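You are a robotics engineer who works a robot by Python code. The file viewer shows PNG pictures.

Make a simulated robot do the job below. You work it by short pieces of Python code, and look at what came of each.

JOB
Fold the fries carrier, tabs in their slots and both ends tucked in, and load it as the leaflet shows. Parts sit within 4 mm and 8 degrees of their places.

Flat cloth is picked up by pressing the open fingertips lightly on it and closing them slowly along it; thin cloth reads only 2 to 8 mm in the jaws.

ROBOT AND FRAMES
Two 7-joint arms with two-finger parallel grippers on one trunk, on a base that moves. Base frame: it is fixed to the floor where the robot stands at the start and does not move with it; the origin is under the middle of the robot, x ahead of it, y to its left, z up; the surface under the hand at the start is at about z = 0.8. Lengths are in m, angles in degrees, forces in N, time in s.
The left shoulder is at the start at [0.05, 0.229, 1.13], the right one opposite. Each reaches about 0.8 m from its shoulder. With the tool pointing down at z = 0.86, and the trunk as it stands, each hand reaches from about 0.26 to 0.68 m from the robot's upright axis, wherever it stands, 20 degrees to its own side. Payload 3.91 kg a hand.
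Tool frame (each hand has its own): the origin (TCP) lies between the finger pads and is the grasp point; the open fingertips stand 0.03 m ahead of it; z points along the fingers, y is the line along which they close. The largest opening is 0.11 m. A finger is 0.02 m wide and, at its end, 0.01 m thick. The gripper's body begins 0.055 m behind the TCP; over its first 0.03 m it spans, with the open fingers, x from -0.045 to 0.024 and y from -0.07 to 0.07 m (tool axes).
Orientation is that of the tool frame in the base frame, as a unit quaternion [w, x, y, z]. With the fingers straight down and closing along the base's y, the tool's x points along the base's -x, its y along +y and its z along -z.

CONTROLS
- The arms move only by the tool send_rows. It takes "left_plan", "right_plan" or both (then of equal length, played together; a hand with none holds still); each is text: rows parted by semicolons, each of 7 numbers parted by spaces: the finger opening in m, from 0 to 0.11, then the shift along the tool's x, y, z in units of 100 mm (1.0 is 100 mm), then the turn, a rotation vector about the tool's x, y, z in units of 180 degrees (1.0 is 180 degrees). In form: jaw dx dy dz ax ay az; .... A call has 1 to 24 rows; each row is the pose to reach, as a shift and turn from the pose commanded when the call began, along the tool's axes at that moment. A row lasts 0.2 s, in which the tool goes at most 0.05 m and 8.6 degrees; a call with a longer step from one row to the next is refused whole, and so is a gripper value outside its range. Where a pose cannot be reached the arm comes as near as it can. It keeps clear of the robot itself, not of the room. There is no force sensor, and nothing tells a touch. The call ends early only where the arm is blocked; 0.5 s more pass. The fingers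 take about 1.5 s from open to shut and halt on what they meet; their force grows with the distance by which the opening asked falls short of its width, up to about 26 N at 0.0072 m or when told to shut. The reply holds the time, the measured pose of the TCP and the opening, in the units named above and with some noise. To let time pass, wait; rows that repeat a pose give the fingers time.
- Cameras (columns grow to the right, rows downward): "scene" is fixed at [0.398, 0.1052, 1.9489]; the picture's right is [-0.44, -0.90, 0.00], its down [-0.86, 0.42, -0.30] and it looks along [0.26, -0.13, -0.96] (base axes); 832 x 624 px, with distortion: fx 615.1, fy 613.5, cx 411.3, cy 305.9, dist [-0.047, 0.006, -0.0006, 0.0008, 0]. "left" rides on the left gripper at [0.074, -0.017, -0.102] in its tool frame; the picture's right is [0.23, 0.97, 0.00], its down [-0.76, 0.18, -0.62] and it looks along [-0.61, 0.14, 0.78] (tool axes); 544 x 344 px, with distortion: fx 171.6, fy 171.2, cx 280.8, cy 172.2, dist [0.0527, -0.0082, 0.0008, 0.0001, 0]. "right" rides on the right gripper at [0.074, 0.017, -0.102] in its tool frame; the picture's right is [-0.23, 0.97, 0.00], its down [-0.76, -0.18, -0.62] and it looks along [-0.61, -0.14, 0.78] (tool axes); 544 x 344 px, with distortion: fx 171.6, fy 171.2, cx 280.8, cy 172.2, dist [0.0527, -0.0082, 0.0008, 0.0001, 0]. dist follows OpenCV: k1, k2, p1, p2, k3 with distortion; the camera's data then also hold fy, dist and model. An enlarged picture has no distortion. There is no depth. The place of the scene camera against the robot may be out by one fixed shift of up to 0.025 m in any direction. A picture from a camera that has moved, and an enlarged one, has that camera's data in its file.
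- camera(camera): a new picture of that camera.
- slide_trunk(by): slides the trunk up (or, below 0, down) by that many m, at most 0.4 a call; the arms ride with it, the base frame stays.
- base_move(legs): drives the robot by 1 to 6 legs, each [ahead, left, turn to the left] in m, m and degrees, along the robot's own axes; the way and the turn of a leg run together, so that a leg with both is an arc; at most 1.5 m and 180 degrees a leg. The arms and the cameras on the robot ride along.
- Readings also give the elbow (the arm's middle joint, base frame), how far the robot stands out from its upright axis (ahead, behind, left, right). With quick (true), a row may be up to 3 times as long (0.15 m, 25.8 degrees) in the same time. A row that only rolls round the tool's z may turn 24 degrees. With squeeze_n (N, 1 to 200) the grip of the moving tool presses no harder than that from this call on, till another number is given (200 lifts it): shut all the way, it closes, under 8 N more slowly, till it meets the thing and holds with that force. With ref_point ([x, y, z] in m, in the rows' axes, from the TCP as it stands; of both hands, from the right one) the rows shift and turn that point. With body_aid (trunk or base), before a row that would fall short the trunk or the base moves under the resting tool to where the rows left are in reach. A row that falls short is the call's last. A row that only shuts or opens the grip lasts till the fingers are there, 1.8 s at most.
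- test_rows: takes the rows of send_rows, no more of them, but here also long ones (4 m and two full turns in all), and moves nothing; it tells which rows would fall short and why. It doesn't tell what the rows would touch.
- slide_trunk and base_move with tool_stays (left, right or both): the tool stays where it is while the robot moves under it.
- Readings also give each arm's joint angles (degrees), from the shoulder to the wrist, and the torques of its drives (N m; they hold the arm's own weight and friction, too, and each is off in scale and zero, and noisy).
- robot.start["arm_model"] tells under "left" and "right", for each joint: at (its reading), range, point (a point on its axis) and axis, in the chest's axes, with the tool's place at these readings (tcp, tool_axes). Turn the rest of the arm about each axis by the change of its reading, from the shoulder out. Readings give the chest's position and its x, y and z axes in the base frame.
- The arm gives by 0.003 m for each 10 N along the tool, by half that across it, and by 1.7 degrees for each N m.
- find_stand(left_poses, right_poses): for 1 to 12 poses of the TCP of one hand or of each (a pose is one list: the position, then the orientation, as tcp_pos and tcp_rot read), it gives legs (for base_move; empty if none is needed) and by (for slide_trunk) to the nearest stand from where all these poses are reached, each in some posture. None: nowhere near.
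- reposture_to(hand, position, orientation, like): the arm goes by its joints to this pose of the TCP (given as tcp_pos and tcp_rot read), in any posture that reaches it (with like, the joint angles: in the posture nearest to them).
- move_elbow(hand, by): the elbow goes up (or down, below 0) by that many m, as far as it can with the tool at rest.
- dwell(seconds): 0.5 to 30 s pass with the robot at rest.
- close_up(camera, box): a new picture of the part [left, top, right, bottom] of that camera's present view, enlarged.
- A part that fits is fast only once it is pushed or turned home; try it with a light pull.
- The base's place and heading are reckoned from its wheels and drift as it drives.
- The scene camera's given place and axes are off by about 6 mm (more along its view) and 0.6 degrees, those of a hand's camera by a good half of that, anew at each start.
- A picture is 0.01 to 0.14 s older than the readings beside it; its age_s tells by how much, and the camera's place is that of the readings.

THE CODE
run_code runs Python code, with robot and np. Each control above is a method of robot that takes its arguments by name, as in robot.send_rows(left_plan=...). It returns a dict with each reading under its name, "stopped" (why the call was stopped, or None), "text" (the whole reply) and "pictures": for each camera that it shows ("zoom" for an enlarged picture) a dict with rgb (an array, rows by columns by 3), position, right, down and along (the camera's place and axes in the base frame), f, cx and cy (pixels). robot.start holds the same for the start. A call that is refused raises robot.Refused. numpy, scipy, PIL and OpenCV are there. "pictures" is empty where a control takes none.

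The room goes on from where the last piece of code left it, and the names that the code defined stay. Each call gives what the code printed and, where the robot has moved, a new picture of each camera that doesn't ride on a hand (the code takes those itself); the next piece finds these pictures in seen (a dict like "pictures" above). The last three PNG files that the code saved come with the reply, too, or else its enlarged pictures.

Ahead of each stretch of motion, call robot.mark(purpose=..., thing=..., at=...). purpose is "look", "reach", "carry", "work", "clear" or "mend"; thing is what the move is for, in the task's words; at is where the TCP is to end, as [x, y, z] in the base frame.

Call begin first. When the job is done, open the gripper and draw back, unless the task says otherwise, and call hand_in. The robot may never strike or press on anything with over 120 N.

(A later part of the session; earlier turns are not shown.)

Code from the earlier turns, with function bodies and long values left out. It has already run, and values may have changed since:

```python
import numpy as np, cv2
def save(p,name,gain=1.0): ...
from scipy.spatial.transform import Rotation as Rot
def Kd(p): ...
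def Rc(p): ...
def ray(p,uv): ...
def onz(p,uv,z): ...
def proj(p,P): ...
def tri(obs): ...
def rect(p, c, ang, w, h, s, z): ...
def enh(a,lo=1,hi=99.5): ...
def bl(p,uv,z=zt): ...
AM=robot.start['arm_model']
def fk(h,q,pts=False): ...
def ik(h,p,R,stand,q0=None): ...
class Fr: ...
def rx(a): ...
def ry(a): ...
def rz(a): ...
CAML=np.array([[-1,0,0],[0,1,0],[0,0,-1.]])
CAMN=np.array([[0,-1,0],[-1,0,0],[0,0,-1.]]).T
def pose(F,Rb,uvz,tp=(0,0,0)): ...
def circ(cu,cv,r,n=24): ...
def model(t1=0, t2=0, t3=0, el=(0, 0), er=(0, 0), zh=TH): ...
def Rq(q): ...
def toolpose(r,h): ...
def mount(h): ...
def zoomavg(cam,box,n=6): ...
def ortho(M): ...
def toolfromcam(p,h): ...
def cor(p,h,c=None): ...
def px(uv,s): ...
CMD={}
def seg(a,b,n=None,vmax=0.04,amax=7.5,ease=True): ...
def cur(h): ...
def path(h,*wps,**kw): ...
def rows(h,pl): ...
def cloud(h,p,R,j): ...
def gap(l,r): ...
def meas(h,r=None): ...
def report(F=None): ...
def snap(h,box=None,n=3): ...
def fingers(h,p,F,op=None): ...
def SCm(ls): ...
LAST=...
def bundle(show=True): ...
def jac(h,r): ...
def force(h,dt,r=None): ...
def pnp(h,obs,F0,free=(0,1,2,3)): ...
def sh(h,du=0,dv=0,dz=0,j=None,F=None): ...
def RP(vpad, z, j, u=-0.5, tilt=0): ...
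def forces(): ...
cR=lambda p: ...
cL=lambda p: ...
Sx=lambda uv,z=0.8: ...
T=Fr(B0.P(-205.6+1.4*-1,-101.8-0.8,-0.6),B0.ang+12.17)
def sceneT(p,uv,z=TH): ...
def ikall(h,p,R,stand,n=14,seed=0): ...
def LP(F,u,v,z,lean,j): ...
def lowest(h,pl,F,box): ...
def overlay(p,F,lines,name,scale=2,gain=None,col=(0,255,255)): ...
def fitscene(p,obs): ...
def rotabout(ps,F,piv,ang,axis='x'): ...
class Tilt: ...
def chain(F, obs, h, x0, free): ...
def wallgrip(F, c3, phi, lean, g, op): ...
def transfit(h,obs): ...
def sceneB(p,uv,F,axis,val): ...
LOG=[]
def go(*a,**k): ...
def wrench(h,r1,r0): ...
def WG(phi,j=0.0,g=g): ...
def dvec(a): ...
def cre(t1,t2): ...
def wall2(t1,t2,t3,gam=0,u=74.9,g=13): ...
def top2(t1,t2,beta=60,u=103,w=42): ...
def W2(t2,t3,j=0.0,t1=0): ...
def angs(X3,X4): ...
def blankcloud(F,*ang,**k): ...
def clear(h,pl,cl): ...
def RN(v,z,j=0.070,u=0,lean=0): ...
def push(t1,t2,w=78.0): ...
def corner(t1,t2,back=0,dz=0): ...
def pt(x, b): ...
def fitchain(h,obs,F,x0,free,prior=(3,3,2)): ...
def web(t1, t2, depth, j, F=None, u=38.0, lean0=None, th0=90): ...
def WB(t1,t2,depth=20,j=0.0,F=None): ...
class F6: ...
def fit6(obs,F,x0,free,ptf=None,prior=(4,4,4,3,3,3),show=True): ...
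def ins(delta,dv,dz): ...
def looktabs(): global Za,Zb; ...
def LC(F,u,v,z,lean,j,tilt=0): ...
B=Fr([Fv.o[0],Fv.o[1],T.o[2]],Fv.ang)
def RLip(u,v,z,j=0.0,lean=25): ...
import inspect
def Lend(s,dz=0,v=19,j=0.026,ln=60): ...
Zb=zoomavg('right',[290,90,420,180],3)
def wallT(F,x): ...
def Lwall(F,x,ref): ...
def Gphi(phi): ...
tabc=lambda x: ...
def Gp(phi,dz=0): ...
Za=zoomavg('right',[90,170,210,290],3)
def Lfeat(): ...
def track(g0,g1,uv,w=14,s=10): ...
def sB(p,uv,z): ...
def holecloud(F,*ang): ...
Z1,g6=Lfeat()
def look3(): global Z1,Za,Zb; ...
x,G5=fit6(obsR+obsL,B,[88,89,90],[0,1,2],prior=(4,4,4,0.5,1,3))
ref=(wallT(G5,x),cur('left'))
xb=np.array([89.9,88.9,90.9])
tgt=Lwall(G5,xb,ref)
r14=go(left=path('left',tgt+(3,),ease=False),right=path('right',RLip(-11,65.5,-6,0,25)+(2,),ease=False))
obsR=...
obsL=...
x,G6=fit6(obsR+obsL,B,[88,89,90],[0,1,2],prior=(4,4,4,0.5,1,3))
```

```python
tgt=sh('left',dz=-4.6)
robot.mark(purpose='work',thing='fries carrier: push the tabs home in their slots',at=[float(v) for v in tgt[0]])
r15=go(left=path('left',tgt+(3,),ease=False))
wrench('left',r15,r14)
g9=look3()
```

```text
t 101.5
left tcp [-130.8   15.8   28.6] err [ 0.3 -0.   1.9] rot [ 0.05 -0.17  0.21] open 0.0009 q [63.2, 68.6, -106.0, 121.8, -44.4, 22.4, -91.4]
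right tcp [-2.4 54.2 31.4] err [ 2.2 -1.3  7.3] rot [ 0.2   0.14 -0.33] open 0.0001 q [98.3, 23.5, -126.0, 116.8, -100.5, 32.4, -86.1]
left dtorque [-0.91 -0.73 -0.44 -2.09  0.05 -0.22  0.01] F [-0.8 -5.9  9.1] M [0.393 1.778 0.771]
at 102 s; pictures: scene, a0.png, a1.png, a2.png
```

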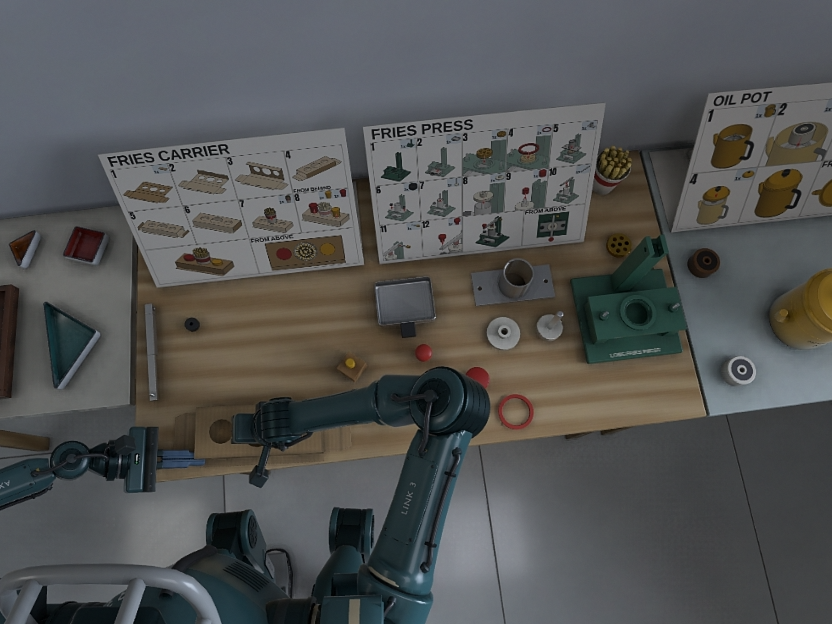

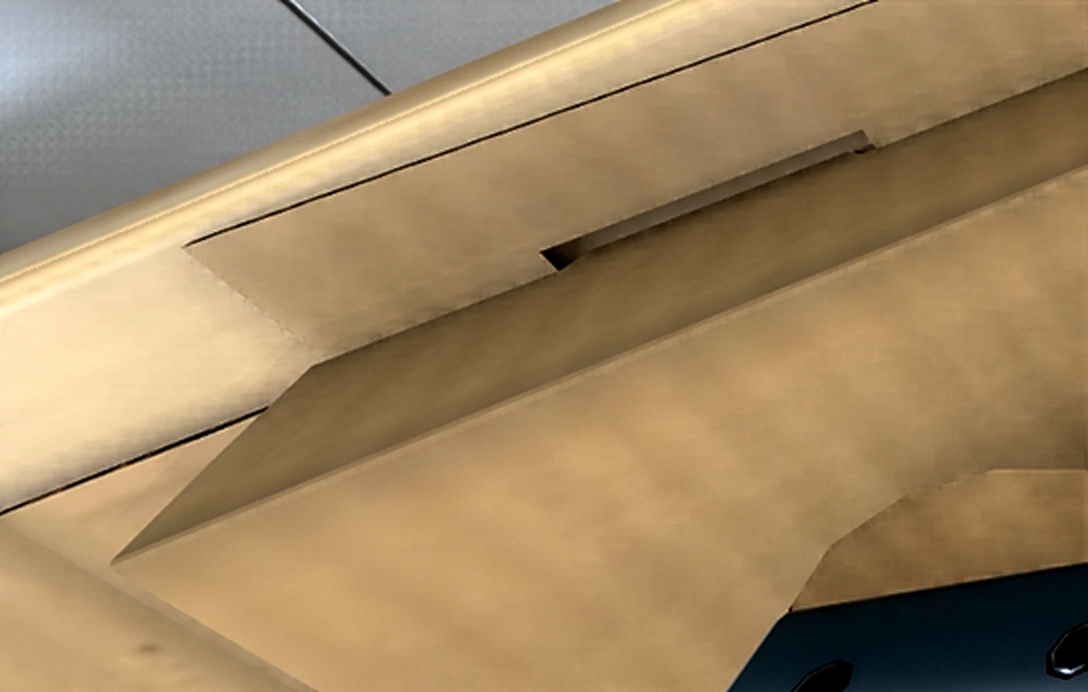

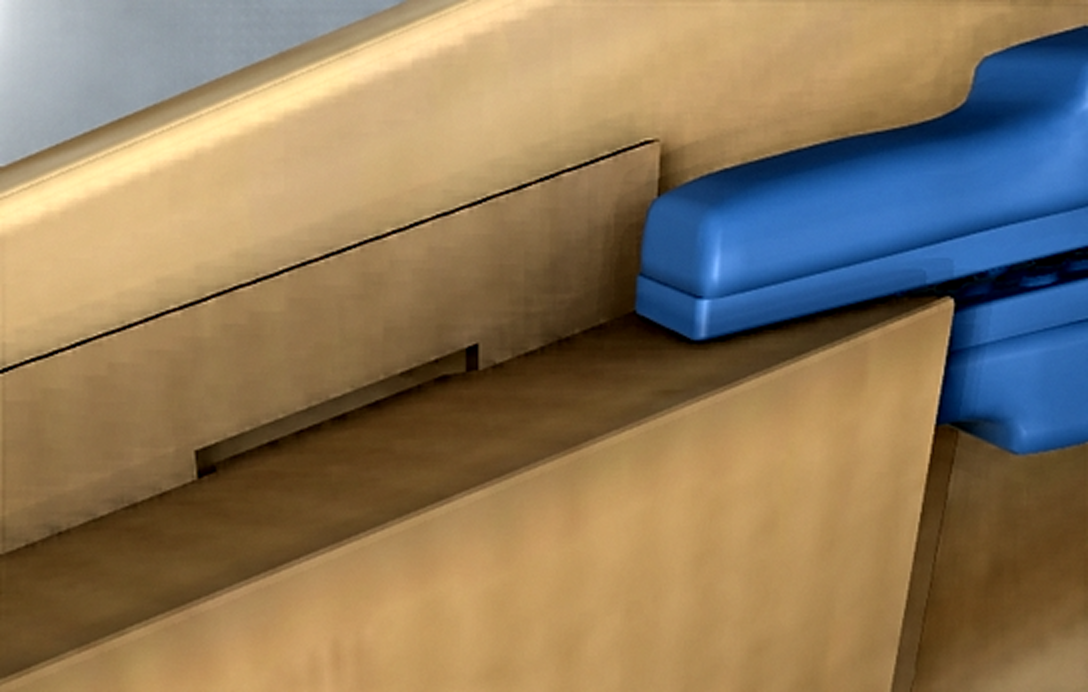

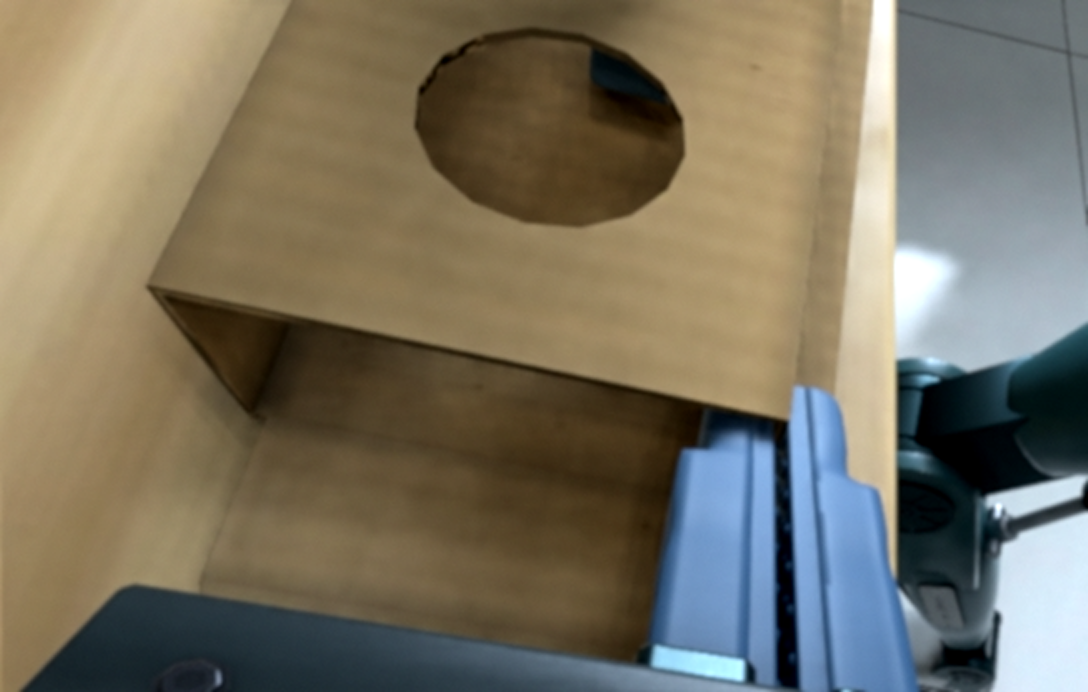

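```python
gb0=Zb['rgb'].mean(2).astype(np.float32)
r16=go(left=path('left',sh('left',dz=3.6)+(2,),ease=False))
wrench('left',r16,r14)
g10=look3(); gb1=Zb['rgb'].mean(2).astype(np.float32)
print('L: top back',track(g9,g10,(76,144)),'base back',track(g9,g10,(128,207)))
print('R: lip corner',track(gb0,gb1,(328,71)),'top corner',track(gb0,gb1,(474,150)))
```

```text
t 102.2
left tcp [-130.8   15.9   29. ] err [ 0.3  0.1 -1.3] rot [-0.01 -0.25  0.18] open 0.0009 q [63.4, 68.7, -106.1, 122.0, -44.5, 22.3, -91.1]
right tcp [-2.4 54.2 31.4] err [ 2.2 -1.3  7.3] rot [ 0.2   0.14 -0.33] open 0.0001 q [98.4, 23.5, -126.0, 116.8, -100.4, 32.4, -86.1]
left dtorque [ 1.01 -0.15  0.5   0.52  0.21 -0.02 -0.06] F [-0.7 -0.3 -3.4] M [ 0.11  -0.684  0.036]
L: top back (array([0., 0.]), 1.0) base back (array([0., 0.]), 1.0)
R: lip corner (array([-0.5,  0. ]), 0.99) top corner (array([-0.5, -0.5]), 1.0)
at 102 s; pictures: scene, a0.png, a1.png, a2.png
```

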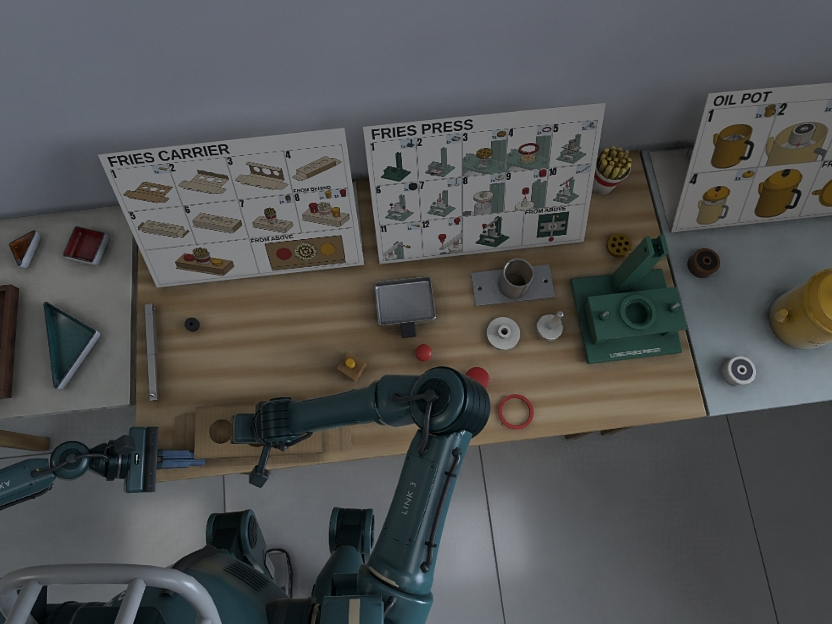

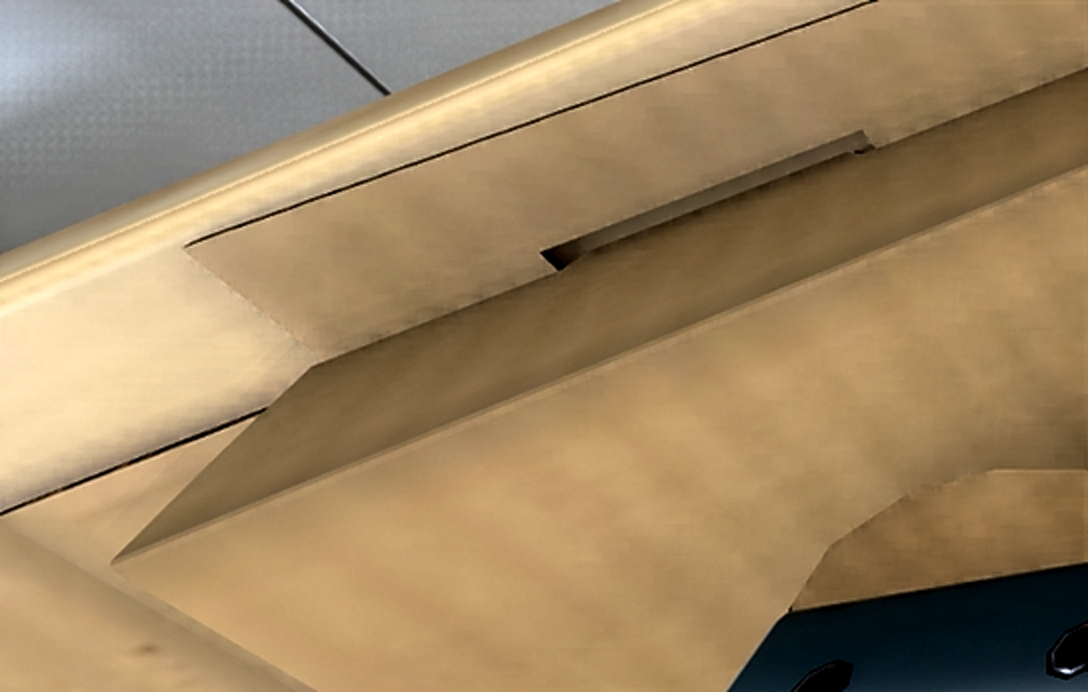

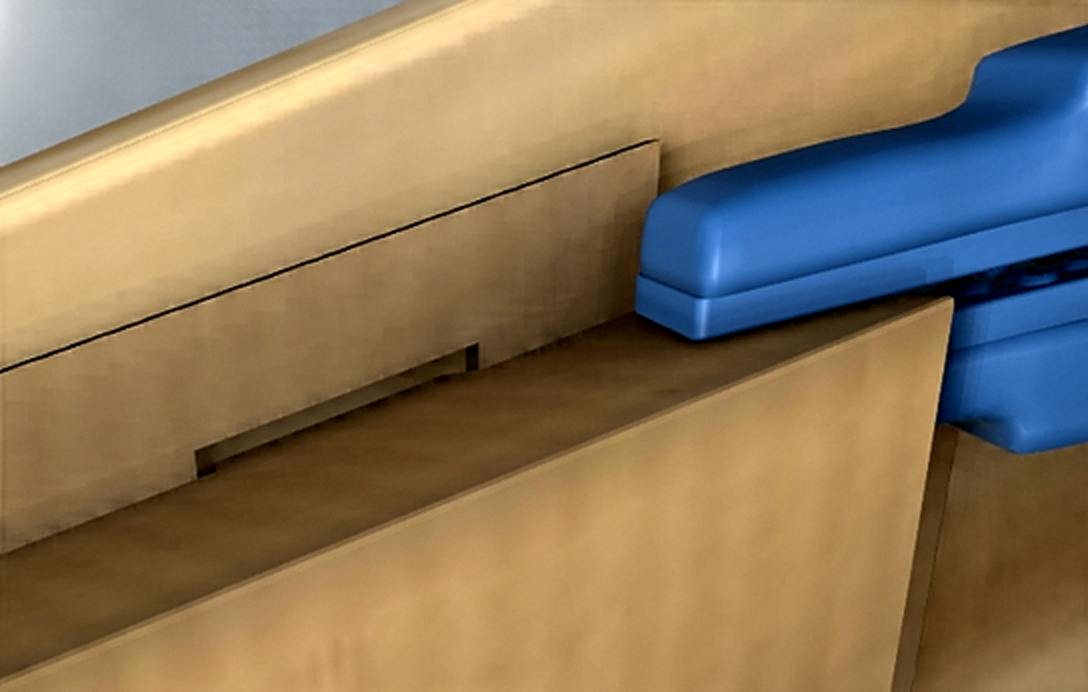

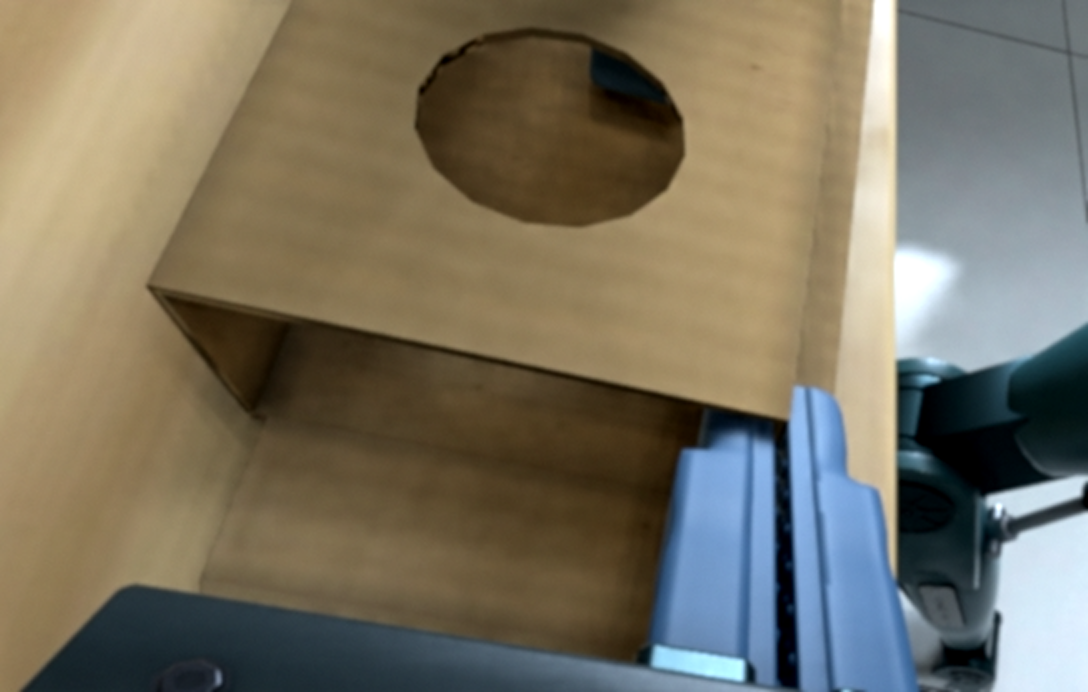

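```python
C=Fr(B.P(-1.5,0,0),B.ang-0.1)
def Cat(u,v,a,b,yaw):
    R=rz(yaw); o=np.array([a,b,0])-R@np.array([u,v,0]); return Fr(T.P(*o),T.ang+yaw)
C1=Cat(114.6,47,335,0,-20)
LF,LT,U0=31.2,20.2,114.6
e2=lambda a:np.array([np.cos(np.radians(a)),np.sin(np.radians(a))])
H0=np.array([0,0.8])
def H1(al): return H0+LF*e2(al)
def EP(F,sg,sz,lam,j,v0=38,ref=0):
    # ref: 0 middle of the jaws, +1 inner edge of the upper finger, -1 of the lower one, all at the fingertips
    c=np.array(sz,float)-ref*j*500*e2(180-lam)
    return pose(F,ry(sg*lam)@CAMN,(sg*(U0+c[0]),v0,c[1]),(0,0,30))+(j,)
def Pinch(F,sg,psi,dep,j,al=0,v0=38): return EP(F,sg,H1(al)+dep*e2(psi),90-psi,j,v0)
print('C in T',T.inv(C.o),'C1 in T',T.inv(C1.o))
Ltg=LC(C1,-15,60,4,30,0.0)
seq=[Pinch(C1,1,25,35,0.024),Pinch(C1,1,25,5,0.024)]+[Pinch(C1,1,p,5,0) for p in (40,55,70,85,95)]+[Pinch(C1,1,p,25,0.014) for p in (70,45,25)]+[EP(C1,1,(27,-3),65,0.014,ref=-1),EP(C1,1,(10,21),65,0.014,ref=-1),EP(C1,1,(-1,23),65,0.028,ref=-1)]
def tableclear(h,pl):
    m=1e9
    for p in pl:
        c=T.inv(cloud(h,*p)); d=np.hypot(np.maximum(-c[:,1],0),np.maximum(c[:,2],0)); m=min(m,d.min())
    return m
print('table clear',[round(tableclear('right',[p]),1) for p in seq],'gap',min(gap(Ltg,p) for p in seq))
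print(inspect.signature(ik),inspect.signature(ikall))
c=cur('right'); w1=(c[0]-c[1][:,2]*0.058,c[1],0.0)
print(robot.test_rows(right_plan=rows('right',[w1]+seq))['text'])
```

```text
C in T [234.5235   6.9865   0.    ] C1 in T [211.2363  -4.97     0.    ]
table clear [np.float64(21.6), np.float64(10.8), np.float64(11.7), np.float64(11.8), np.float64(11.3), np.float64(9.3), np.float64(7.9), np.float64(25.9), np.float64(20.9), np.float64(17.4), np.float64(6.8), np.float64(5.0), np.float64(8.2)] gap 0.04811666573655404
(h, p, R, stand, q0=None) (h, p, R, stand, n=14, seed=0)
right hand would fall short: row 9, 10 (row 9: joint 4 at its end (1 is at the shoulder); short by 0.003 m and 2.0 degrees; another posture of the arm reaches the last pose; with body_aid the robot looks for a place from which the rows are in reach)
at 102 s; pictures: scene
```

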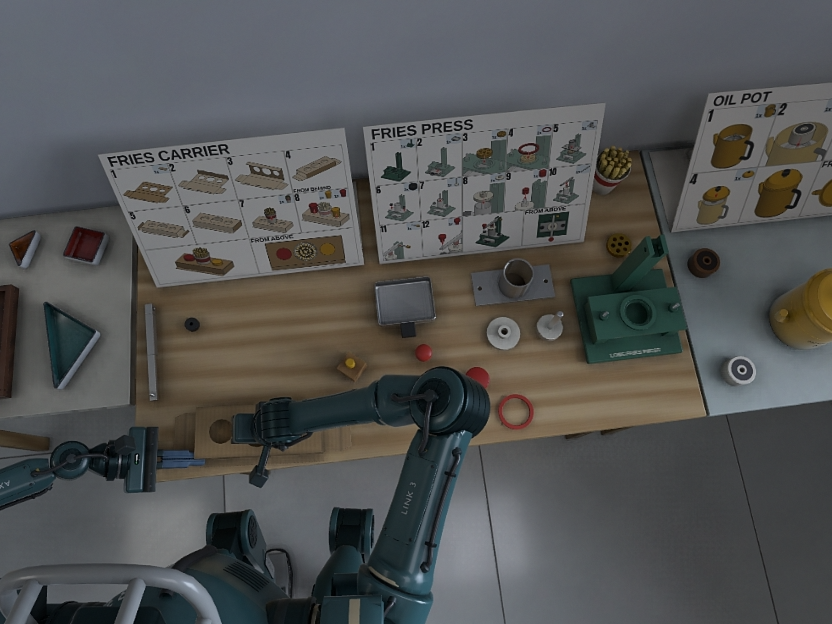

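```python
print(AM['right']['range'],AM['left']['range'])
def track_ik(h,pl,stand,q0):
    q=np.array(q0,float); out=[]
    for p in pl:
        q,e=ik(h,p[0],p[1],stand,q); out.append(np.r_[q,e])
    return np.array(out)
def endseq(F,sg): return [Pinch(F,sg,25,35,0.024),Pinch(F,sg,25,5,0.024)]+[Pinch(F,sg,p,5,0) for p in (45,70,95)]+[Pinch(F,sg,p,25,0.014) for p in (60,25)]+[EP(F,sg,(27,-3),65,0.014,ref=-1),EP(F,sg,(-1,23),65,0.028,ref=-1)]
for dz in (0,0.08):
    st=(0.3346,0.4578,-23.9,1.1364+dz)
    print('dz',dz); print(np.round(track_ik('right',endseq(C1,1),st,LAST['right_joint angles'])))
    print('L hold',np.round(track_ik('left',[LC(C,-15,60,4,30,0),Ltg],st,LAST['left_joint angles'])))
C2=Cat(-114.6,47,75,0,20)
def RC(F,u,v,z,lean,j): return pose(F,ry(lean)@CAML,(u,v,z),(-10,0,30))+(j,)
st=(0.3346,0.4578,-23.9,1.1364+0.08)
print(np.round(track_ik('left',endseq(C2,-1),st,[90,30,-120,120,-100,35,60])))
print('R hold',np.round(track_ik('right',[RC(C1,15,60,4,30,0),RC(C2,15,60,4,30,0)],st,[98,23,-126,116,-100,32,0])))
print('L hold C2',np.round(track_ik('left',[LC(C2,-15,60,4,30,0)],st,[92,43,-117,122,-97,41,-10])))
```

```text
[[-66.0, 170.0], [-23.0, 147.0], [-147.0, 147.0], [2.0, 144.0], [-164.0, 164.0], [-115.0, 115.0], [-172.0, 172.0]] [[-66.0, 170.0], [-23.0, 147.0], [-147.0, 147.0], [2.0, 144.0], [-164.0, 164.0], [-115.0, 115.0], [-172.0, 172.0]]
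dz 0
[[  85.   82. -144.  127. -161.  -20.  -70.   11.]
 [  77.   77. -136.  126. -155.  -17.  -75.    0.]
 [  58.   80. -104.  137. -116.   22. -108.    0.]
 [  88.   59. -122.  141. -123.   51.  -75.    3.]
 [  84.   38. -111.  134. -108.   81.  -66.    0.]
 [ 106.   66. -144.  141. -121.   31.  -83.   12.]
 [  85.   81. -144.  127. -161.  -19.  -70.    3.]
 [  75.   75. -134.  127. -149.  -15.  -80.    0.]
 [  78.   74. -131.  133. -137.   -8.  -87.    0.]]
L hold [[  68.   38.  -94.  118. -109.   54.   -8.    0.]
 [  66.   37.  -89.  115.  -98.   59.  -32.    0.]]
dz 0.08
[[  62.   72. -131.  113. -149.  -27.  -85.    0.]
 [  56.   67. -125.  112. -143.  -24.  -91.    0.]
 [  42.   71.  -98.  125. -123.   15. -109.    0.]
 [  42.   60.  -87.  131. -135.   58.  -88.    0.]
 [  62.   39. -103.  125. -124.   83.  -72.    0.]
 [  40.   70.  -87.  133. -131.   42.  -95.    0.]
 [  57.   71. -125.  113. -149.  -25.  -85.    0.]
 [  55.   66. -123.  112. -140.  -22.  -92.    0.]
 [  57.   66. -120.  119. -133.  -14.  -97.    0.]]
L hold [[  57.   35.  -93.  109. -117.   49.  -14.    0.]
 [  55.   35.  -90.  106. -105.   55.  -39.    0.]]
[[  39.   82. -112.  115. -145.  -29.  -93.    0.]
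 [  37.   76. -109.  114. -139.  -26.  -99.    0.]
 [   2.   79.  -62.  128. -134.   12. -102.    0.]
 [  11.   67.  -59.  136. -140.   59.  -89.    0.]
 [  50.   49.  -93.  131. -130.   87.  -71.    0.]
 [  23.   80.  -77.  138. -141.   36.  -87.    0.]
 [  31.   80. -103.  115. -146.  -27.  -93.    0.]
 [  35.   75. -107.  115. -137.  -24. -100.    0.]
 [  36.   76. -103.  122. -129.  -16. -106.    0.]]
R hold [[  58.   37. -100.  117. -135.   48.   16.    0.]
 [  57.   24.  -91.   98. -101.   58.  -45.    0.]]
L hold C2 [[  48.   48.  -92.  123. -141.   51.   19.    0.]]
at 102 s; pictures: none, as the robot has not moved
```

```python
cl_=cur('left'); cr_=cur('right')
pl=path('left',(cl_[0]-np.array([0,0,0.001]),cl_[1],0.016,1),(cl_[0]-cl_[1][:,2]*0.032-np.array([0,0,0.001]),cl_[1],0.034,3),ease=False)
pr=[cr_]+path('right',RLip(4,69.5,20,0,25)+(3,),ease=False)
robot.mark(purpose='clear',thing='fries carrier',at=[float(v) for v in pl[-1][0]+np.array([0,0,0.09])])
r=go(left=pl,right=pr)
def trunk(by,**k):
    global LAST
    z0=LAST['chest position'][2]; r=robot.slide_trunk(by=by,**k); LAST=r; LOG.append(r)
    if r['stopped']: print('STOPPED',r['stopped'])
    return r
r=trunk(0.09)
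for h in ('left','right'): CMD[h]=(CMD[h][0]+np.array([0,0,0.09]),CMD[h][1])
print(r['t'],r['chest position']); report()
pl_=snap('left'); overlay(cL(pl_),C,SCm(model(90,90,90,zh=0.8)),'l.png')
pr_=snap('right'); overlay(cR(pr_),C,SCm(model(90,90,90,zh=0.8)),'r.png')
```

```text
t 103.4
left tcp [-158.6   16.4   46.6] err [0.2 0.6 1.3] rot [-0.17 -0.21  0.27] open 0.0342 q [63.8, 74.7, -103.6, 123.2, -42.3, 27.8, -93.1]
right tcp [ 9.5 59.7 48.8] err [-0.9  0.2 -1.3] rot [ 0.09  0.11 -0.31] open 0.0001 q [101.1, 26.9, -125.5, 118.7, -95.7, 33.5, -90.7]
105.0 [0.3353, 0.4593, 1.2226]
left tcp [-157.6   16.2  135.3] err [ 1.2  0.5 -0. ] rot [-0.09 -0.2   0.13] open 0.0342 q [65.2, 74.8, -104.8, 123.5, -42.0, 27.7, -93.0]
right tcp [  8.8  59.4 138.7] err [-1.5 -0.1 -1.4] rot [-0.05  0.2   0.18] open 0.0001 q [101.7, 26.7, -125.7, 118.6, -94.1, 33.3, -92.1]
at 105 s; pictures: scene, l.png, r.png
```

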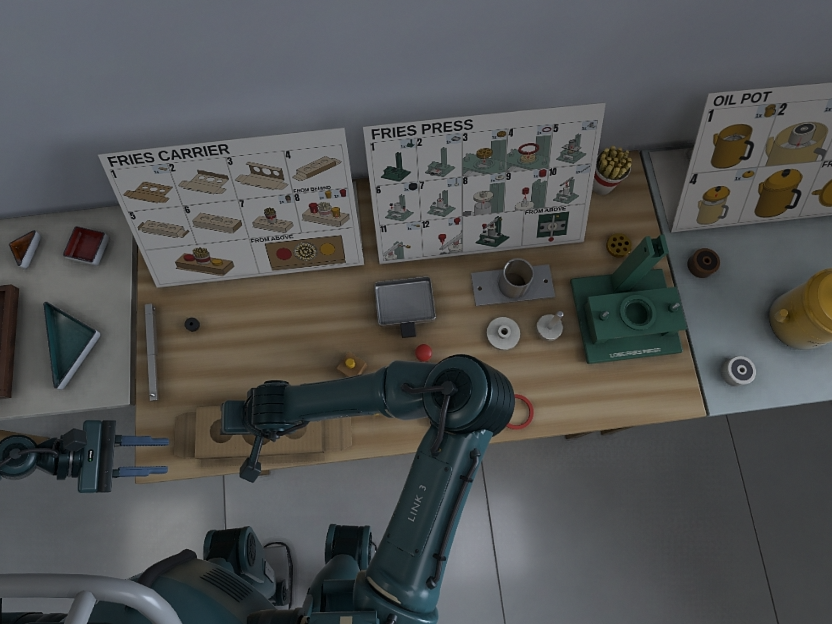

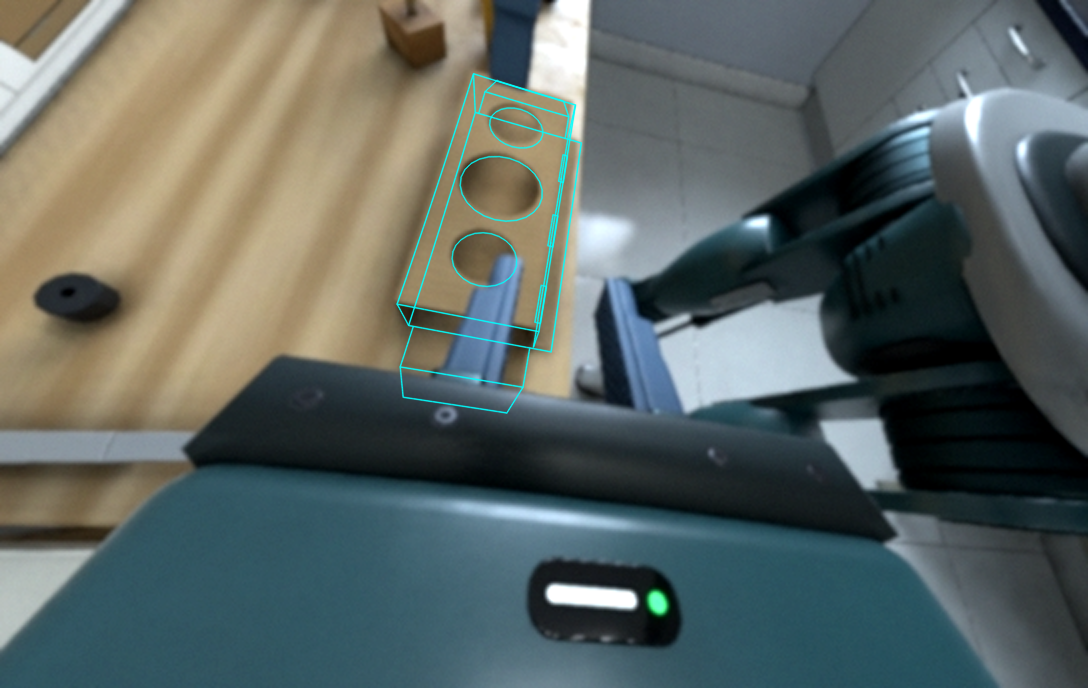

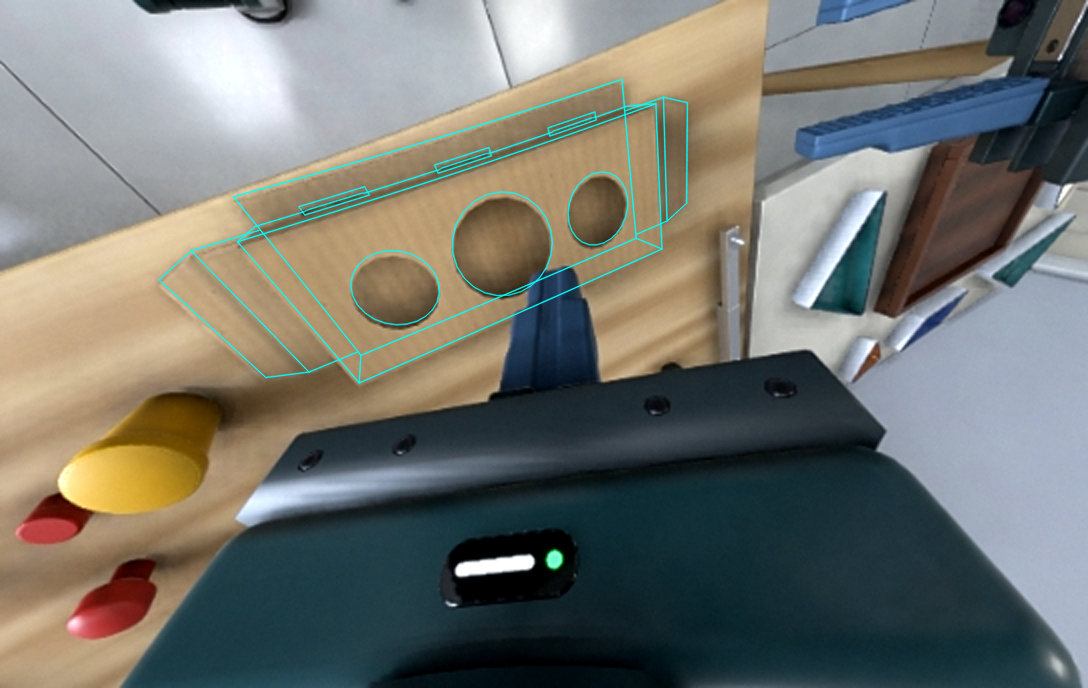

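```python
pl=path('left',LC(C,-48,59.5,62,33,0.11)+(6,),LC(C,-15,59.5,4.2,30,0.11)+(4,),ease=True)
hov=Pinch(C1,1,25,50,0.024); hov=(hov[0]+np.array([0,0,0.025]),)+hov[1:]
pr=path('right',hov+(10,))
bcC=blankcloud(C,90,90,90)
print(clear('left',pl,bcC),clear('right',pr,bcC),lowest('right',pr,T,(425,481,67,123)))
print('gap',min(gap(a,b) for a,b in zip(pl,pr)))
go(left=pl,right=pr,test=True)
```

```text
[73. 61. 50. 40. 31. 28. 19.  9.  9.  9.] [69. 60. 51. 41. 32. 23. 30. 46. 60. 69.] 185.16952343303572
gap 0.11114162895682228
rows 10 hand gap 0.111 3
right hand would fall short: row 10 (row 10: joint 7 at its end (1 is at the shoulder); short by 0.012 m and 3.0 degrees; another posture of the arm reaches the last pose; with body_aid the robot looks for a place from which the rows are in reach)
at 105 s; pictures: scene
```

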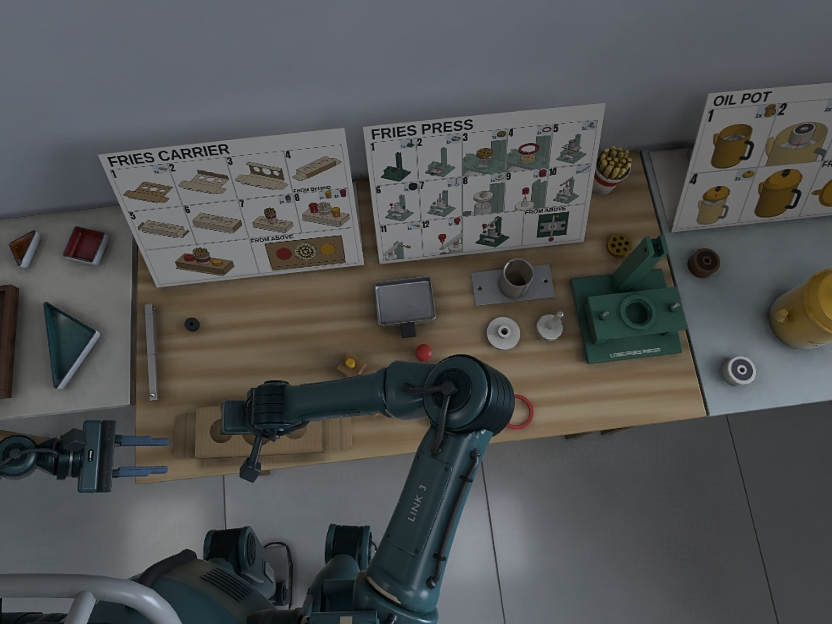

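```python
def up(p,dz,j=None): return (p[0]+np.array([0,0,dz/1000]),p[1],p[2] if j is None else j)
def tst(h,pl):
    return robot.test_rows(**{h+'_plan':rows(h,pl)})['text']
for nm,pre in [('via30',[up(Pinch(C1,1,60,60,0.024),30)]),('via45',[up(Pinch(C1,1,45,55,0.024),40)]),('via30low',[up(Pinch(C1,1,60,50,0.024),0)]),('direct',[]),('rotfirst',[EP(C1,1,(0,110),65,0.024)])]:
    print(nm,tst('right',pre+endseq(C1,1)))
```

```text
via30 right hand would fall short: row 2, 3 (row 2: joint 7 at its end (1 is at the shoulder); short by 0.013 m and 6.0 degrees; another posture of the arm reaches the last pose; with body_aid the robot looks for a place from which the rows are in reach)
via45 right hand would fall short: row 2, 3 (row 2: joint 7 at its end (1 is at the shoulder); short by 0.019 m and 5.0 degrees; another posture of the arm reaches the last pose; with body_aid the robot looks for a place from which the rows are in reach)
via30low every row is in reach
direct every row is in reach
rotfirst every row is in reach
at 105 s; pictures: scene
```

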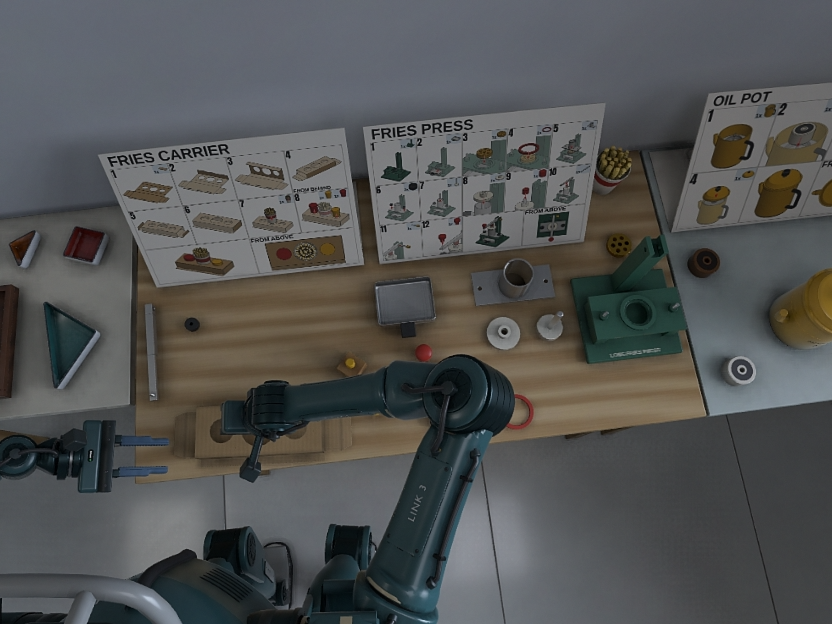

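```python
for dep,dz in ((50,0),(50,10),(42,0),(42,-10),(60,0)):
    hov=up(Pinch(C1,1,25,dep,0.024),dz); pr=path('right',hov+(10,))
    print(dep,dz,tst('right',pr+endseq(C1,1)[1:]),clear('right',pr,bcC).min(),round(tableclear('right',pr)))
for k in (0.6,0.8):
    hov=Pinch(C1,1,25,45,0.024); c=cur('right'); mid=seg(c,hov,10,ease=False)[int(k*10)-1]; mid=(seg(c,hov,10,ease=False)[4][0],mid[1],0.024)
    pr=path('right',mid+(6,),hov+(4,),ease=False)
    print('rot early',k,tst('right',pr+endseq(C1,1)[1:]),clear('right',pr,bcC).min(),round(tableclear('right',pr)))
```

```text
50 0 every row is in reach 8.0 22
50 10 every row is in reach 14.0 25
42 0 every row is in reach 5.0 18
42 -10 every row is in reach 3.0 11
60 0 right hand would fall short: row 9, 10, 11 (row 9: joint 7 at its end (1 is at the shoulder); short by 0.012 m and 3.0 degrees; another posture of the arm reaches the last pose; with body_aid the robot looks for a place from which the rows are in reach) 13.0 26
rot early 0.6 every row is in reach 4.0 17
rot early 0.8 every row is in reach 4.0 15
at 105 s; pictures: scene
```

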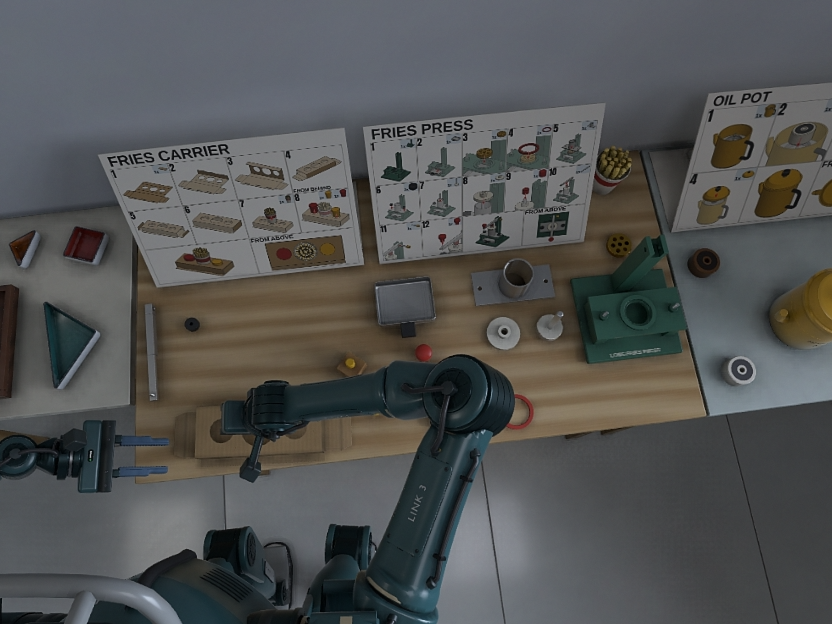

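```python
def bez(a,b,off,n,ease=True,rotp=1.0):
    s=seg(a,b,n,ease=ease); L=np.linalg.norm(b[0]-a[0]); out=[]
    rv=Rot.from_matrix(a[1].T@b[1]).as_rotvec()
    for p in s:
        k=np.linalg.norm(p[0]-a[0])/L
        out.append((p[0]+4*k*(1-k)*np.array(off),a[1]@Rot.from_rotvec(rv*min(1,k*rotp)).as_matrix(),p[2]))
    return out
hov=Pinch(C1,1,25,42,0.024)
for dv in (0,-25,-50):
  for dz in (0,20):
    for rp in (1.0,1.3):
        pr=bez(cur('right'),hov,C.M@np.array([0,dv,dz])/1000,11,rotp=rp); pr=[p[:2]+(0.024,) for p in pr]
        print(dv,dz,rp,tst('right',pr+endseq(C1,1)[1:])[:60],clear('right',pr,bcC).min())
```

```text
0 0 1.0 every row is in reach 7.0
0 0 1.3 every row is in reach 5.0
0 20 1.0 every row is in reach 18.0
0 20 1.3 every row is in reach 18.0
-25 0 1.0 every row is in reach 22.0
-25 0 1.3 every row is in reach 22.0
-25 20 1.0 every row is in reach 33.0
-25 20 1.3 every row is in reach 32.0
-50 0 1.0 every row is in reach 37.0
-50 0 1.3 every row is in reach 37.0
-50 20 1.0 every row is in reach 52.0
-50 20 1.3 every row is in reach 52.0
at 105 s; pictures: scene
```

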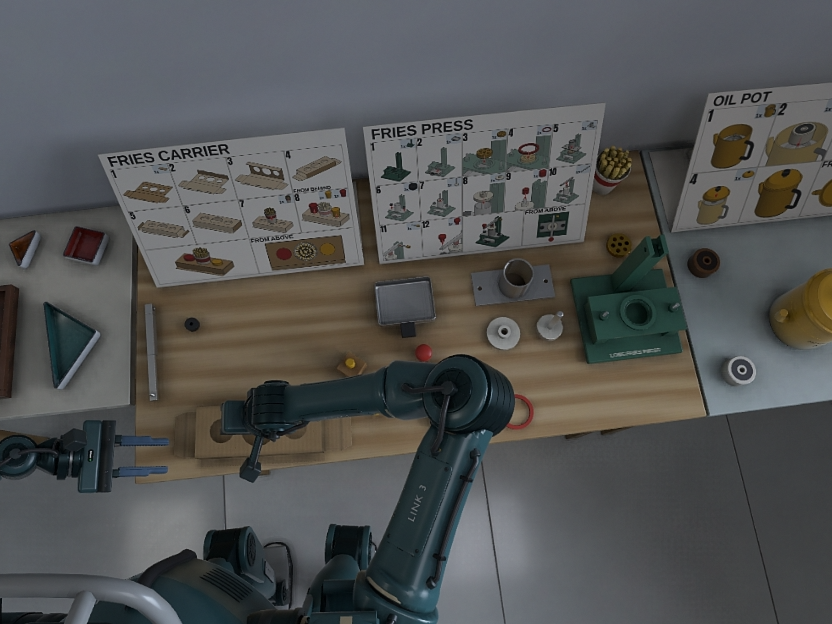

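```python
pl=path('left',LC(C,-48,59.5,62,33,0.11)+(7,),LC(C,-15,59.5,4.2,30,0.11)+(4,),ease=False)
pl=[p[:2]+(0.11,) for p in pl]
pr=bez(cur('right'),hov,C.M@np.array([0,-25,10])/1000,11); pr=[p[:2]+(0.024,) for p in pr]
robot.mark(purpose='reach',thing='fries carrier: clamp the tube',at=[float(v) for v in pl[-1][0]])
r=go(left=pl,right=pr)
pl_=snap('left'); overlay(cL(pl_),C,SCm(model(90,90,90,zh=0.8)),'l.png')
pr_=snap('right'); overlay(cR(pr_),C,SCm(model(90,90,90,zh=0.8)),'r.png')
```

```text
t 107.7
left tcp [-22.9  60.7  35.8] err [-0.2  1.1  0.6] rot [ 0.1  -0.24 -0.13] open 0.1094 q [78.6, 29.1, -120.8, 108.6, -113.8, 30.0, -0.3]
right tcp [189.5 -37.7  30.9] err [ 0.6  0.4 -0.3] rot [-0.21 -0.15  0.03] open 0.0242 q [70.7, 69.7, -141.8, 112.1, -141.6, -30.1, -90.9]
at 108 s; pictures: scene, l.png, r.png
```

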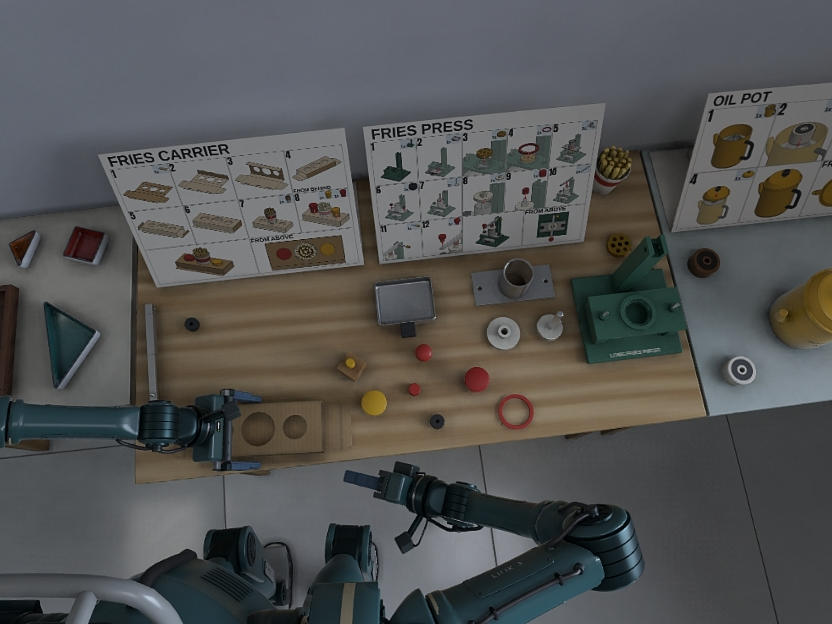

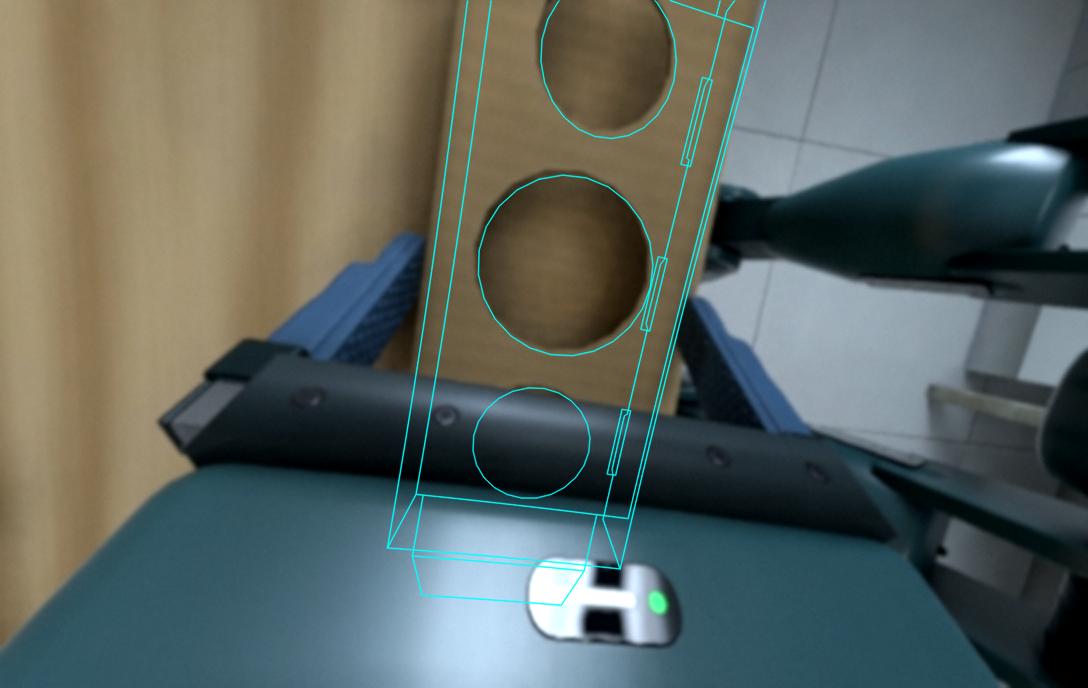

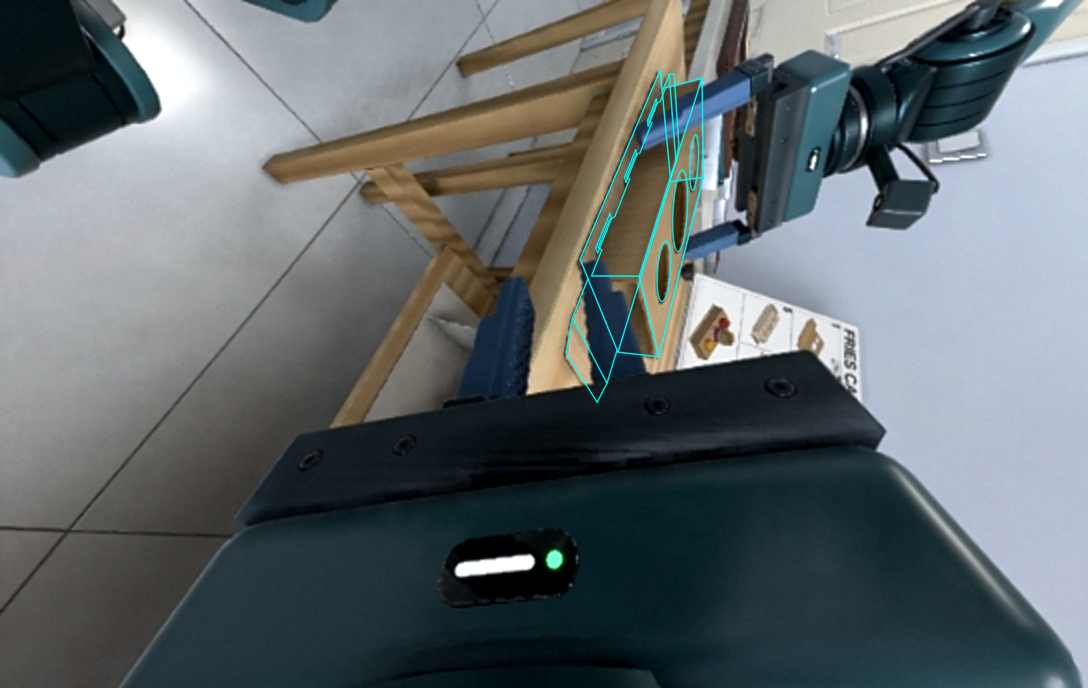

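```python
c=cur('left')
r=go(left=[c[:2]+(0.0,)],quiet=True); print('opening',r['left_opening'])
tg=LC(C1,-15,59.5,4.2,30,0.0)
pl=path('left',up(cur('left'),4)+(1,),up(tg,4)+(5,),up(tg,-0.5)+(2,))
robot.mark(purpose='carry',thing='fries carrier: right flap over the table edge',at=[float(v) for v in pl[-1][0]])
r=go(left=pl)
pr_=snap('right'); pr_['cam']='right'; overlay(cR(pr_),C1,SCm(model(90,90,90,zh=0.8)),'r.png')
Za=zoomavg('right',[230,60,390,200],3); overlay(cR(Za),C1,[],'a0.png')
pl_=snap('left'); overlay(cL(pl_),C1,SCm(model(90,90,90,zh=0.8)),'l.png')
```

```text
opening 0.0929
t 110.6
left tcp [-27.5  49.4  36.3] err [-0.3 -0.5  1.6] rot [ 0.03 -0.15 -0.21] open 0.0929 q [81.6, 27.1, -123.8, 105.2, -90.3, 29.3, -34.2]
right tcp [189.7 -37.6  30.9] err [ 0.8  0.5 -0.3] rot [-0.3  -0.25  0.07] open 0.0242 q [70.5, 69.6, -141.7, 112.0, -141.4, -30.1, -91.1]
at 111 s; pictures: scene, r.png, a0.png, l.png
```

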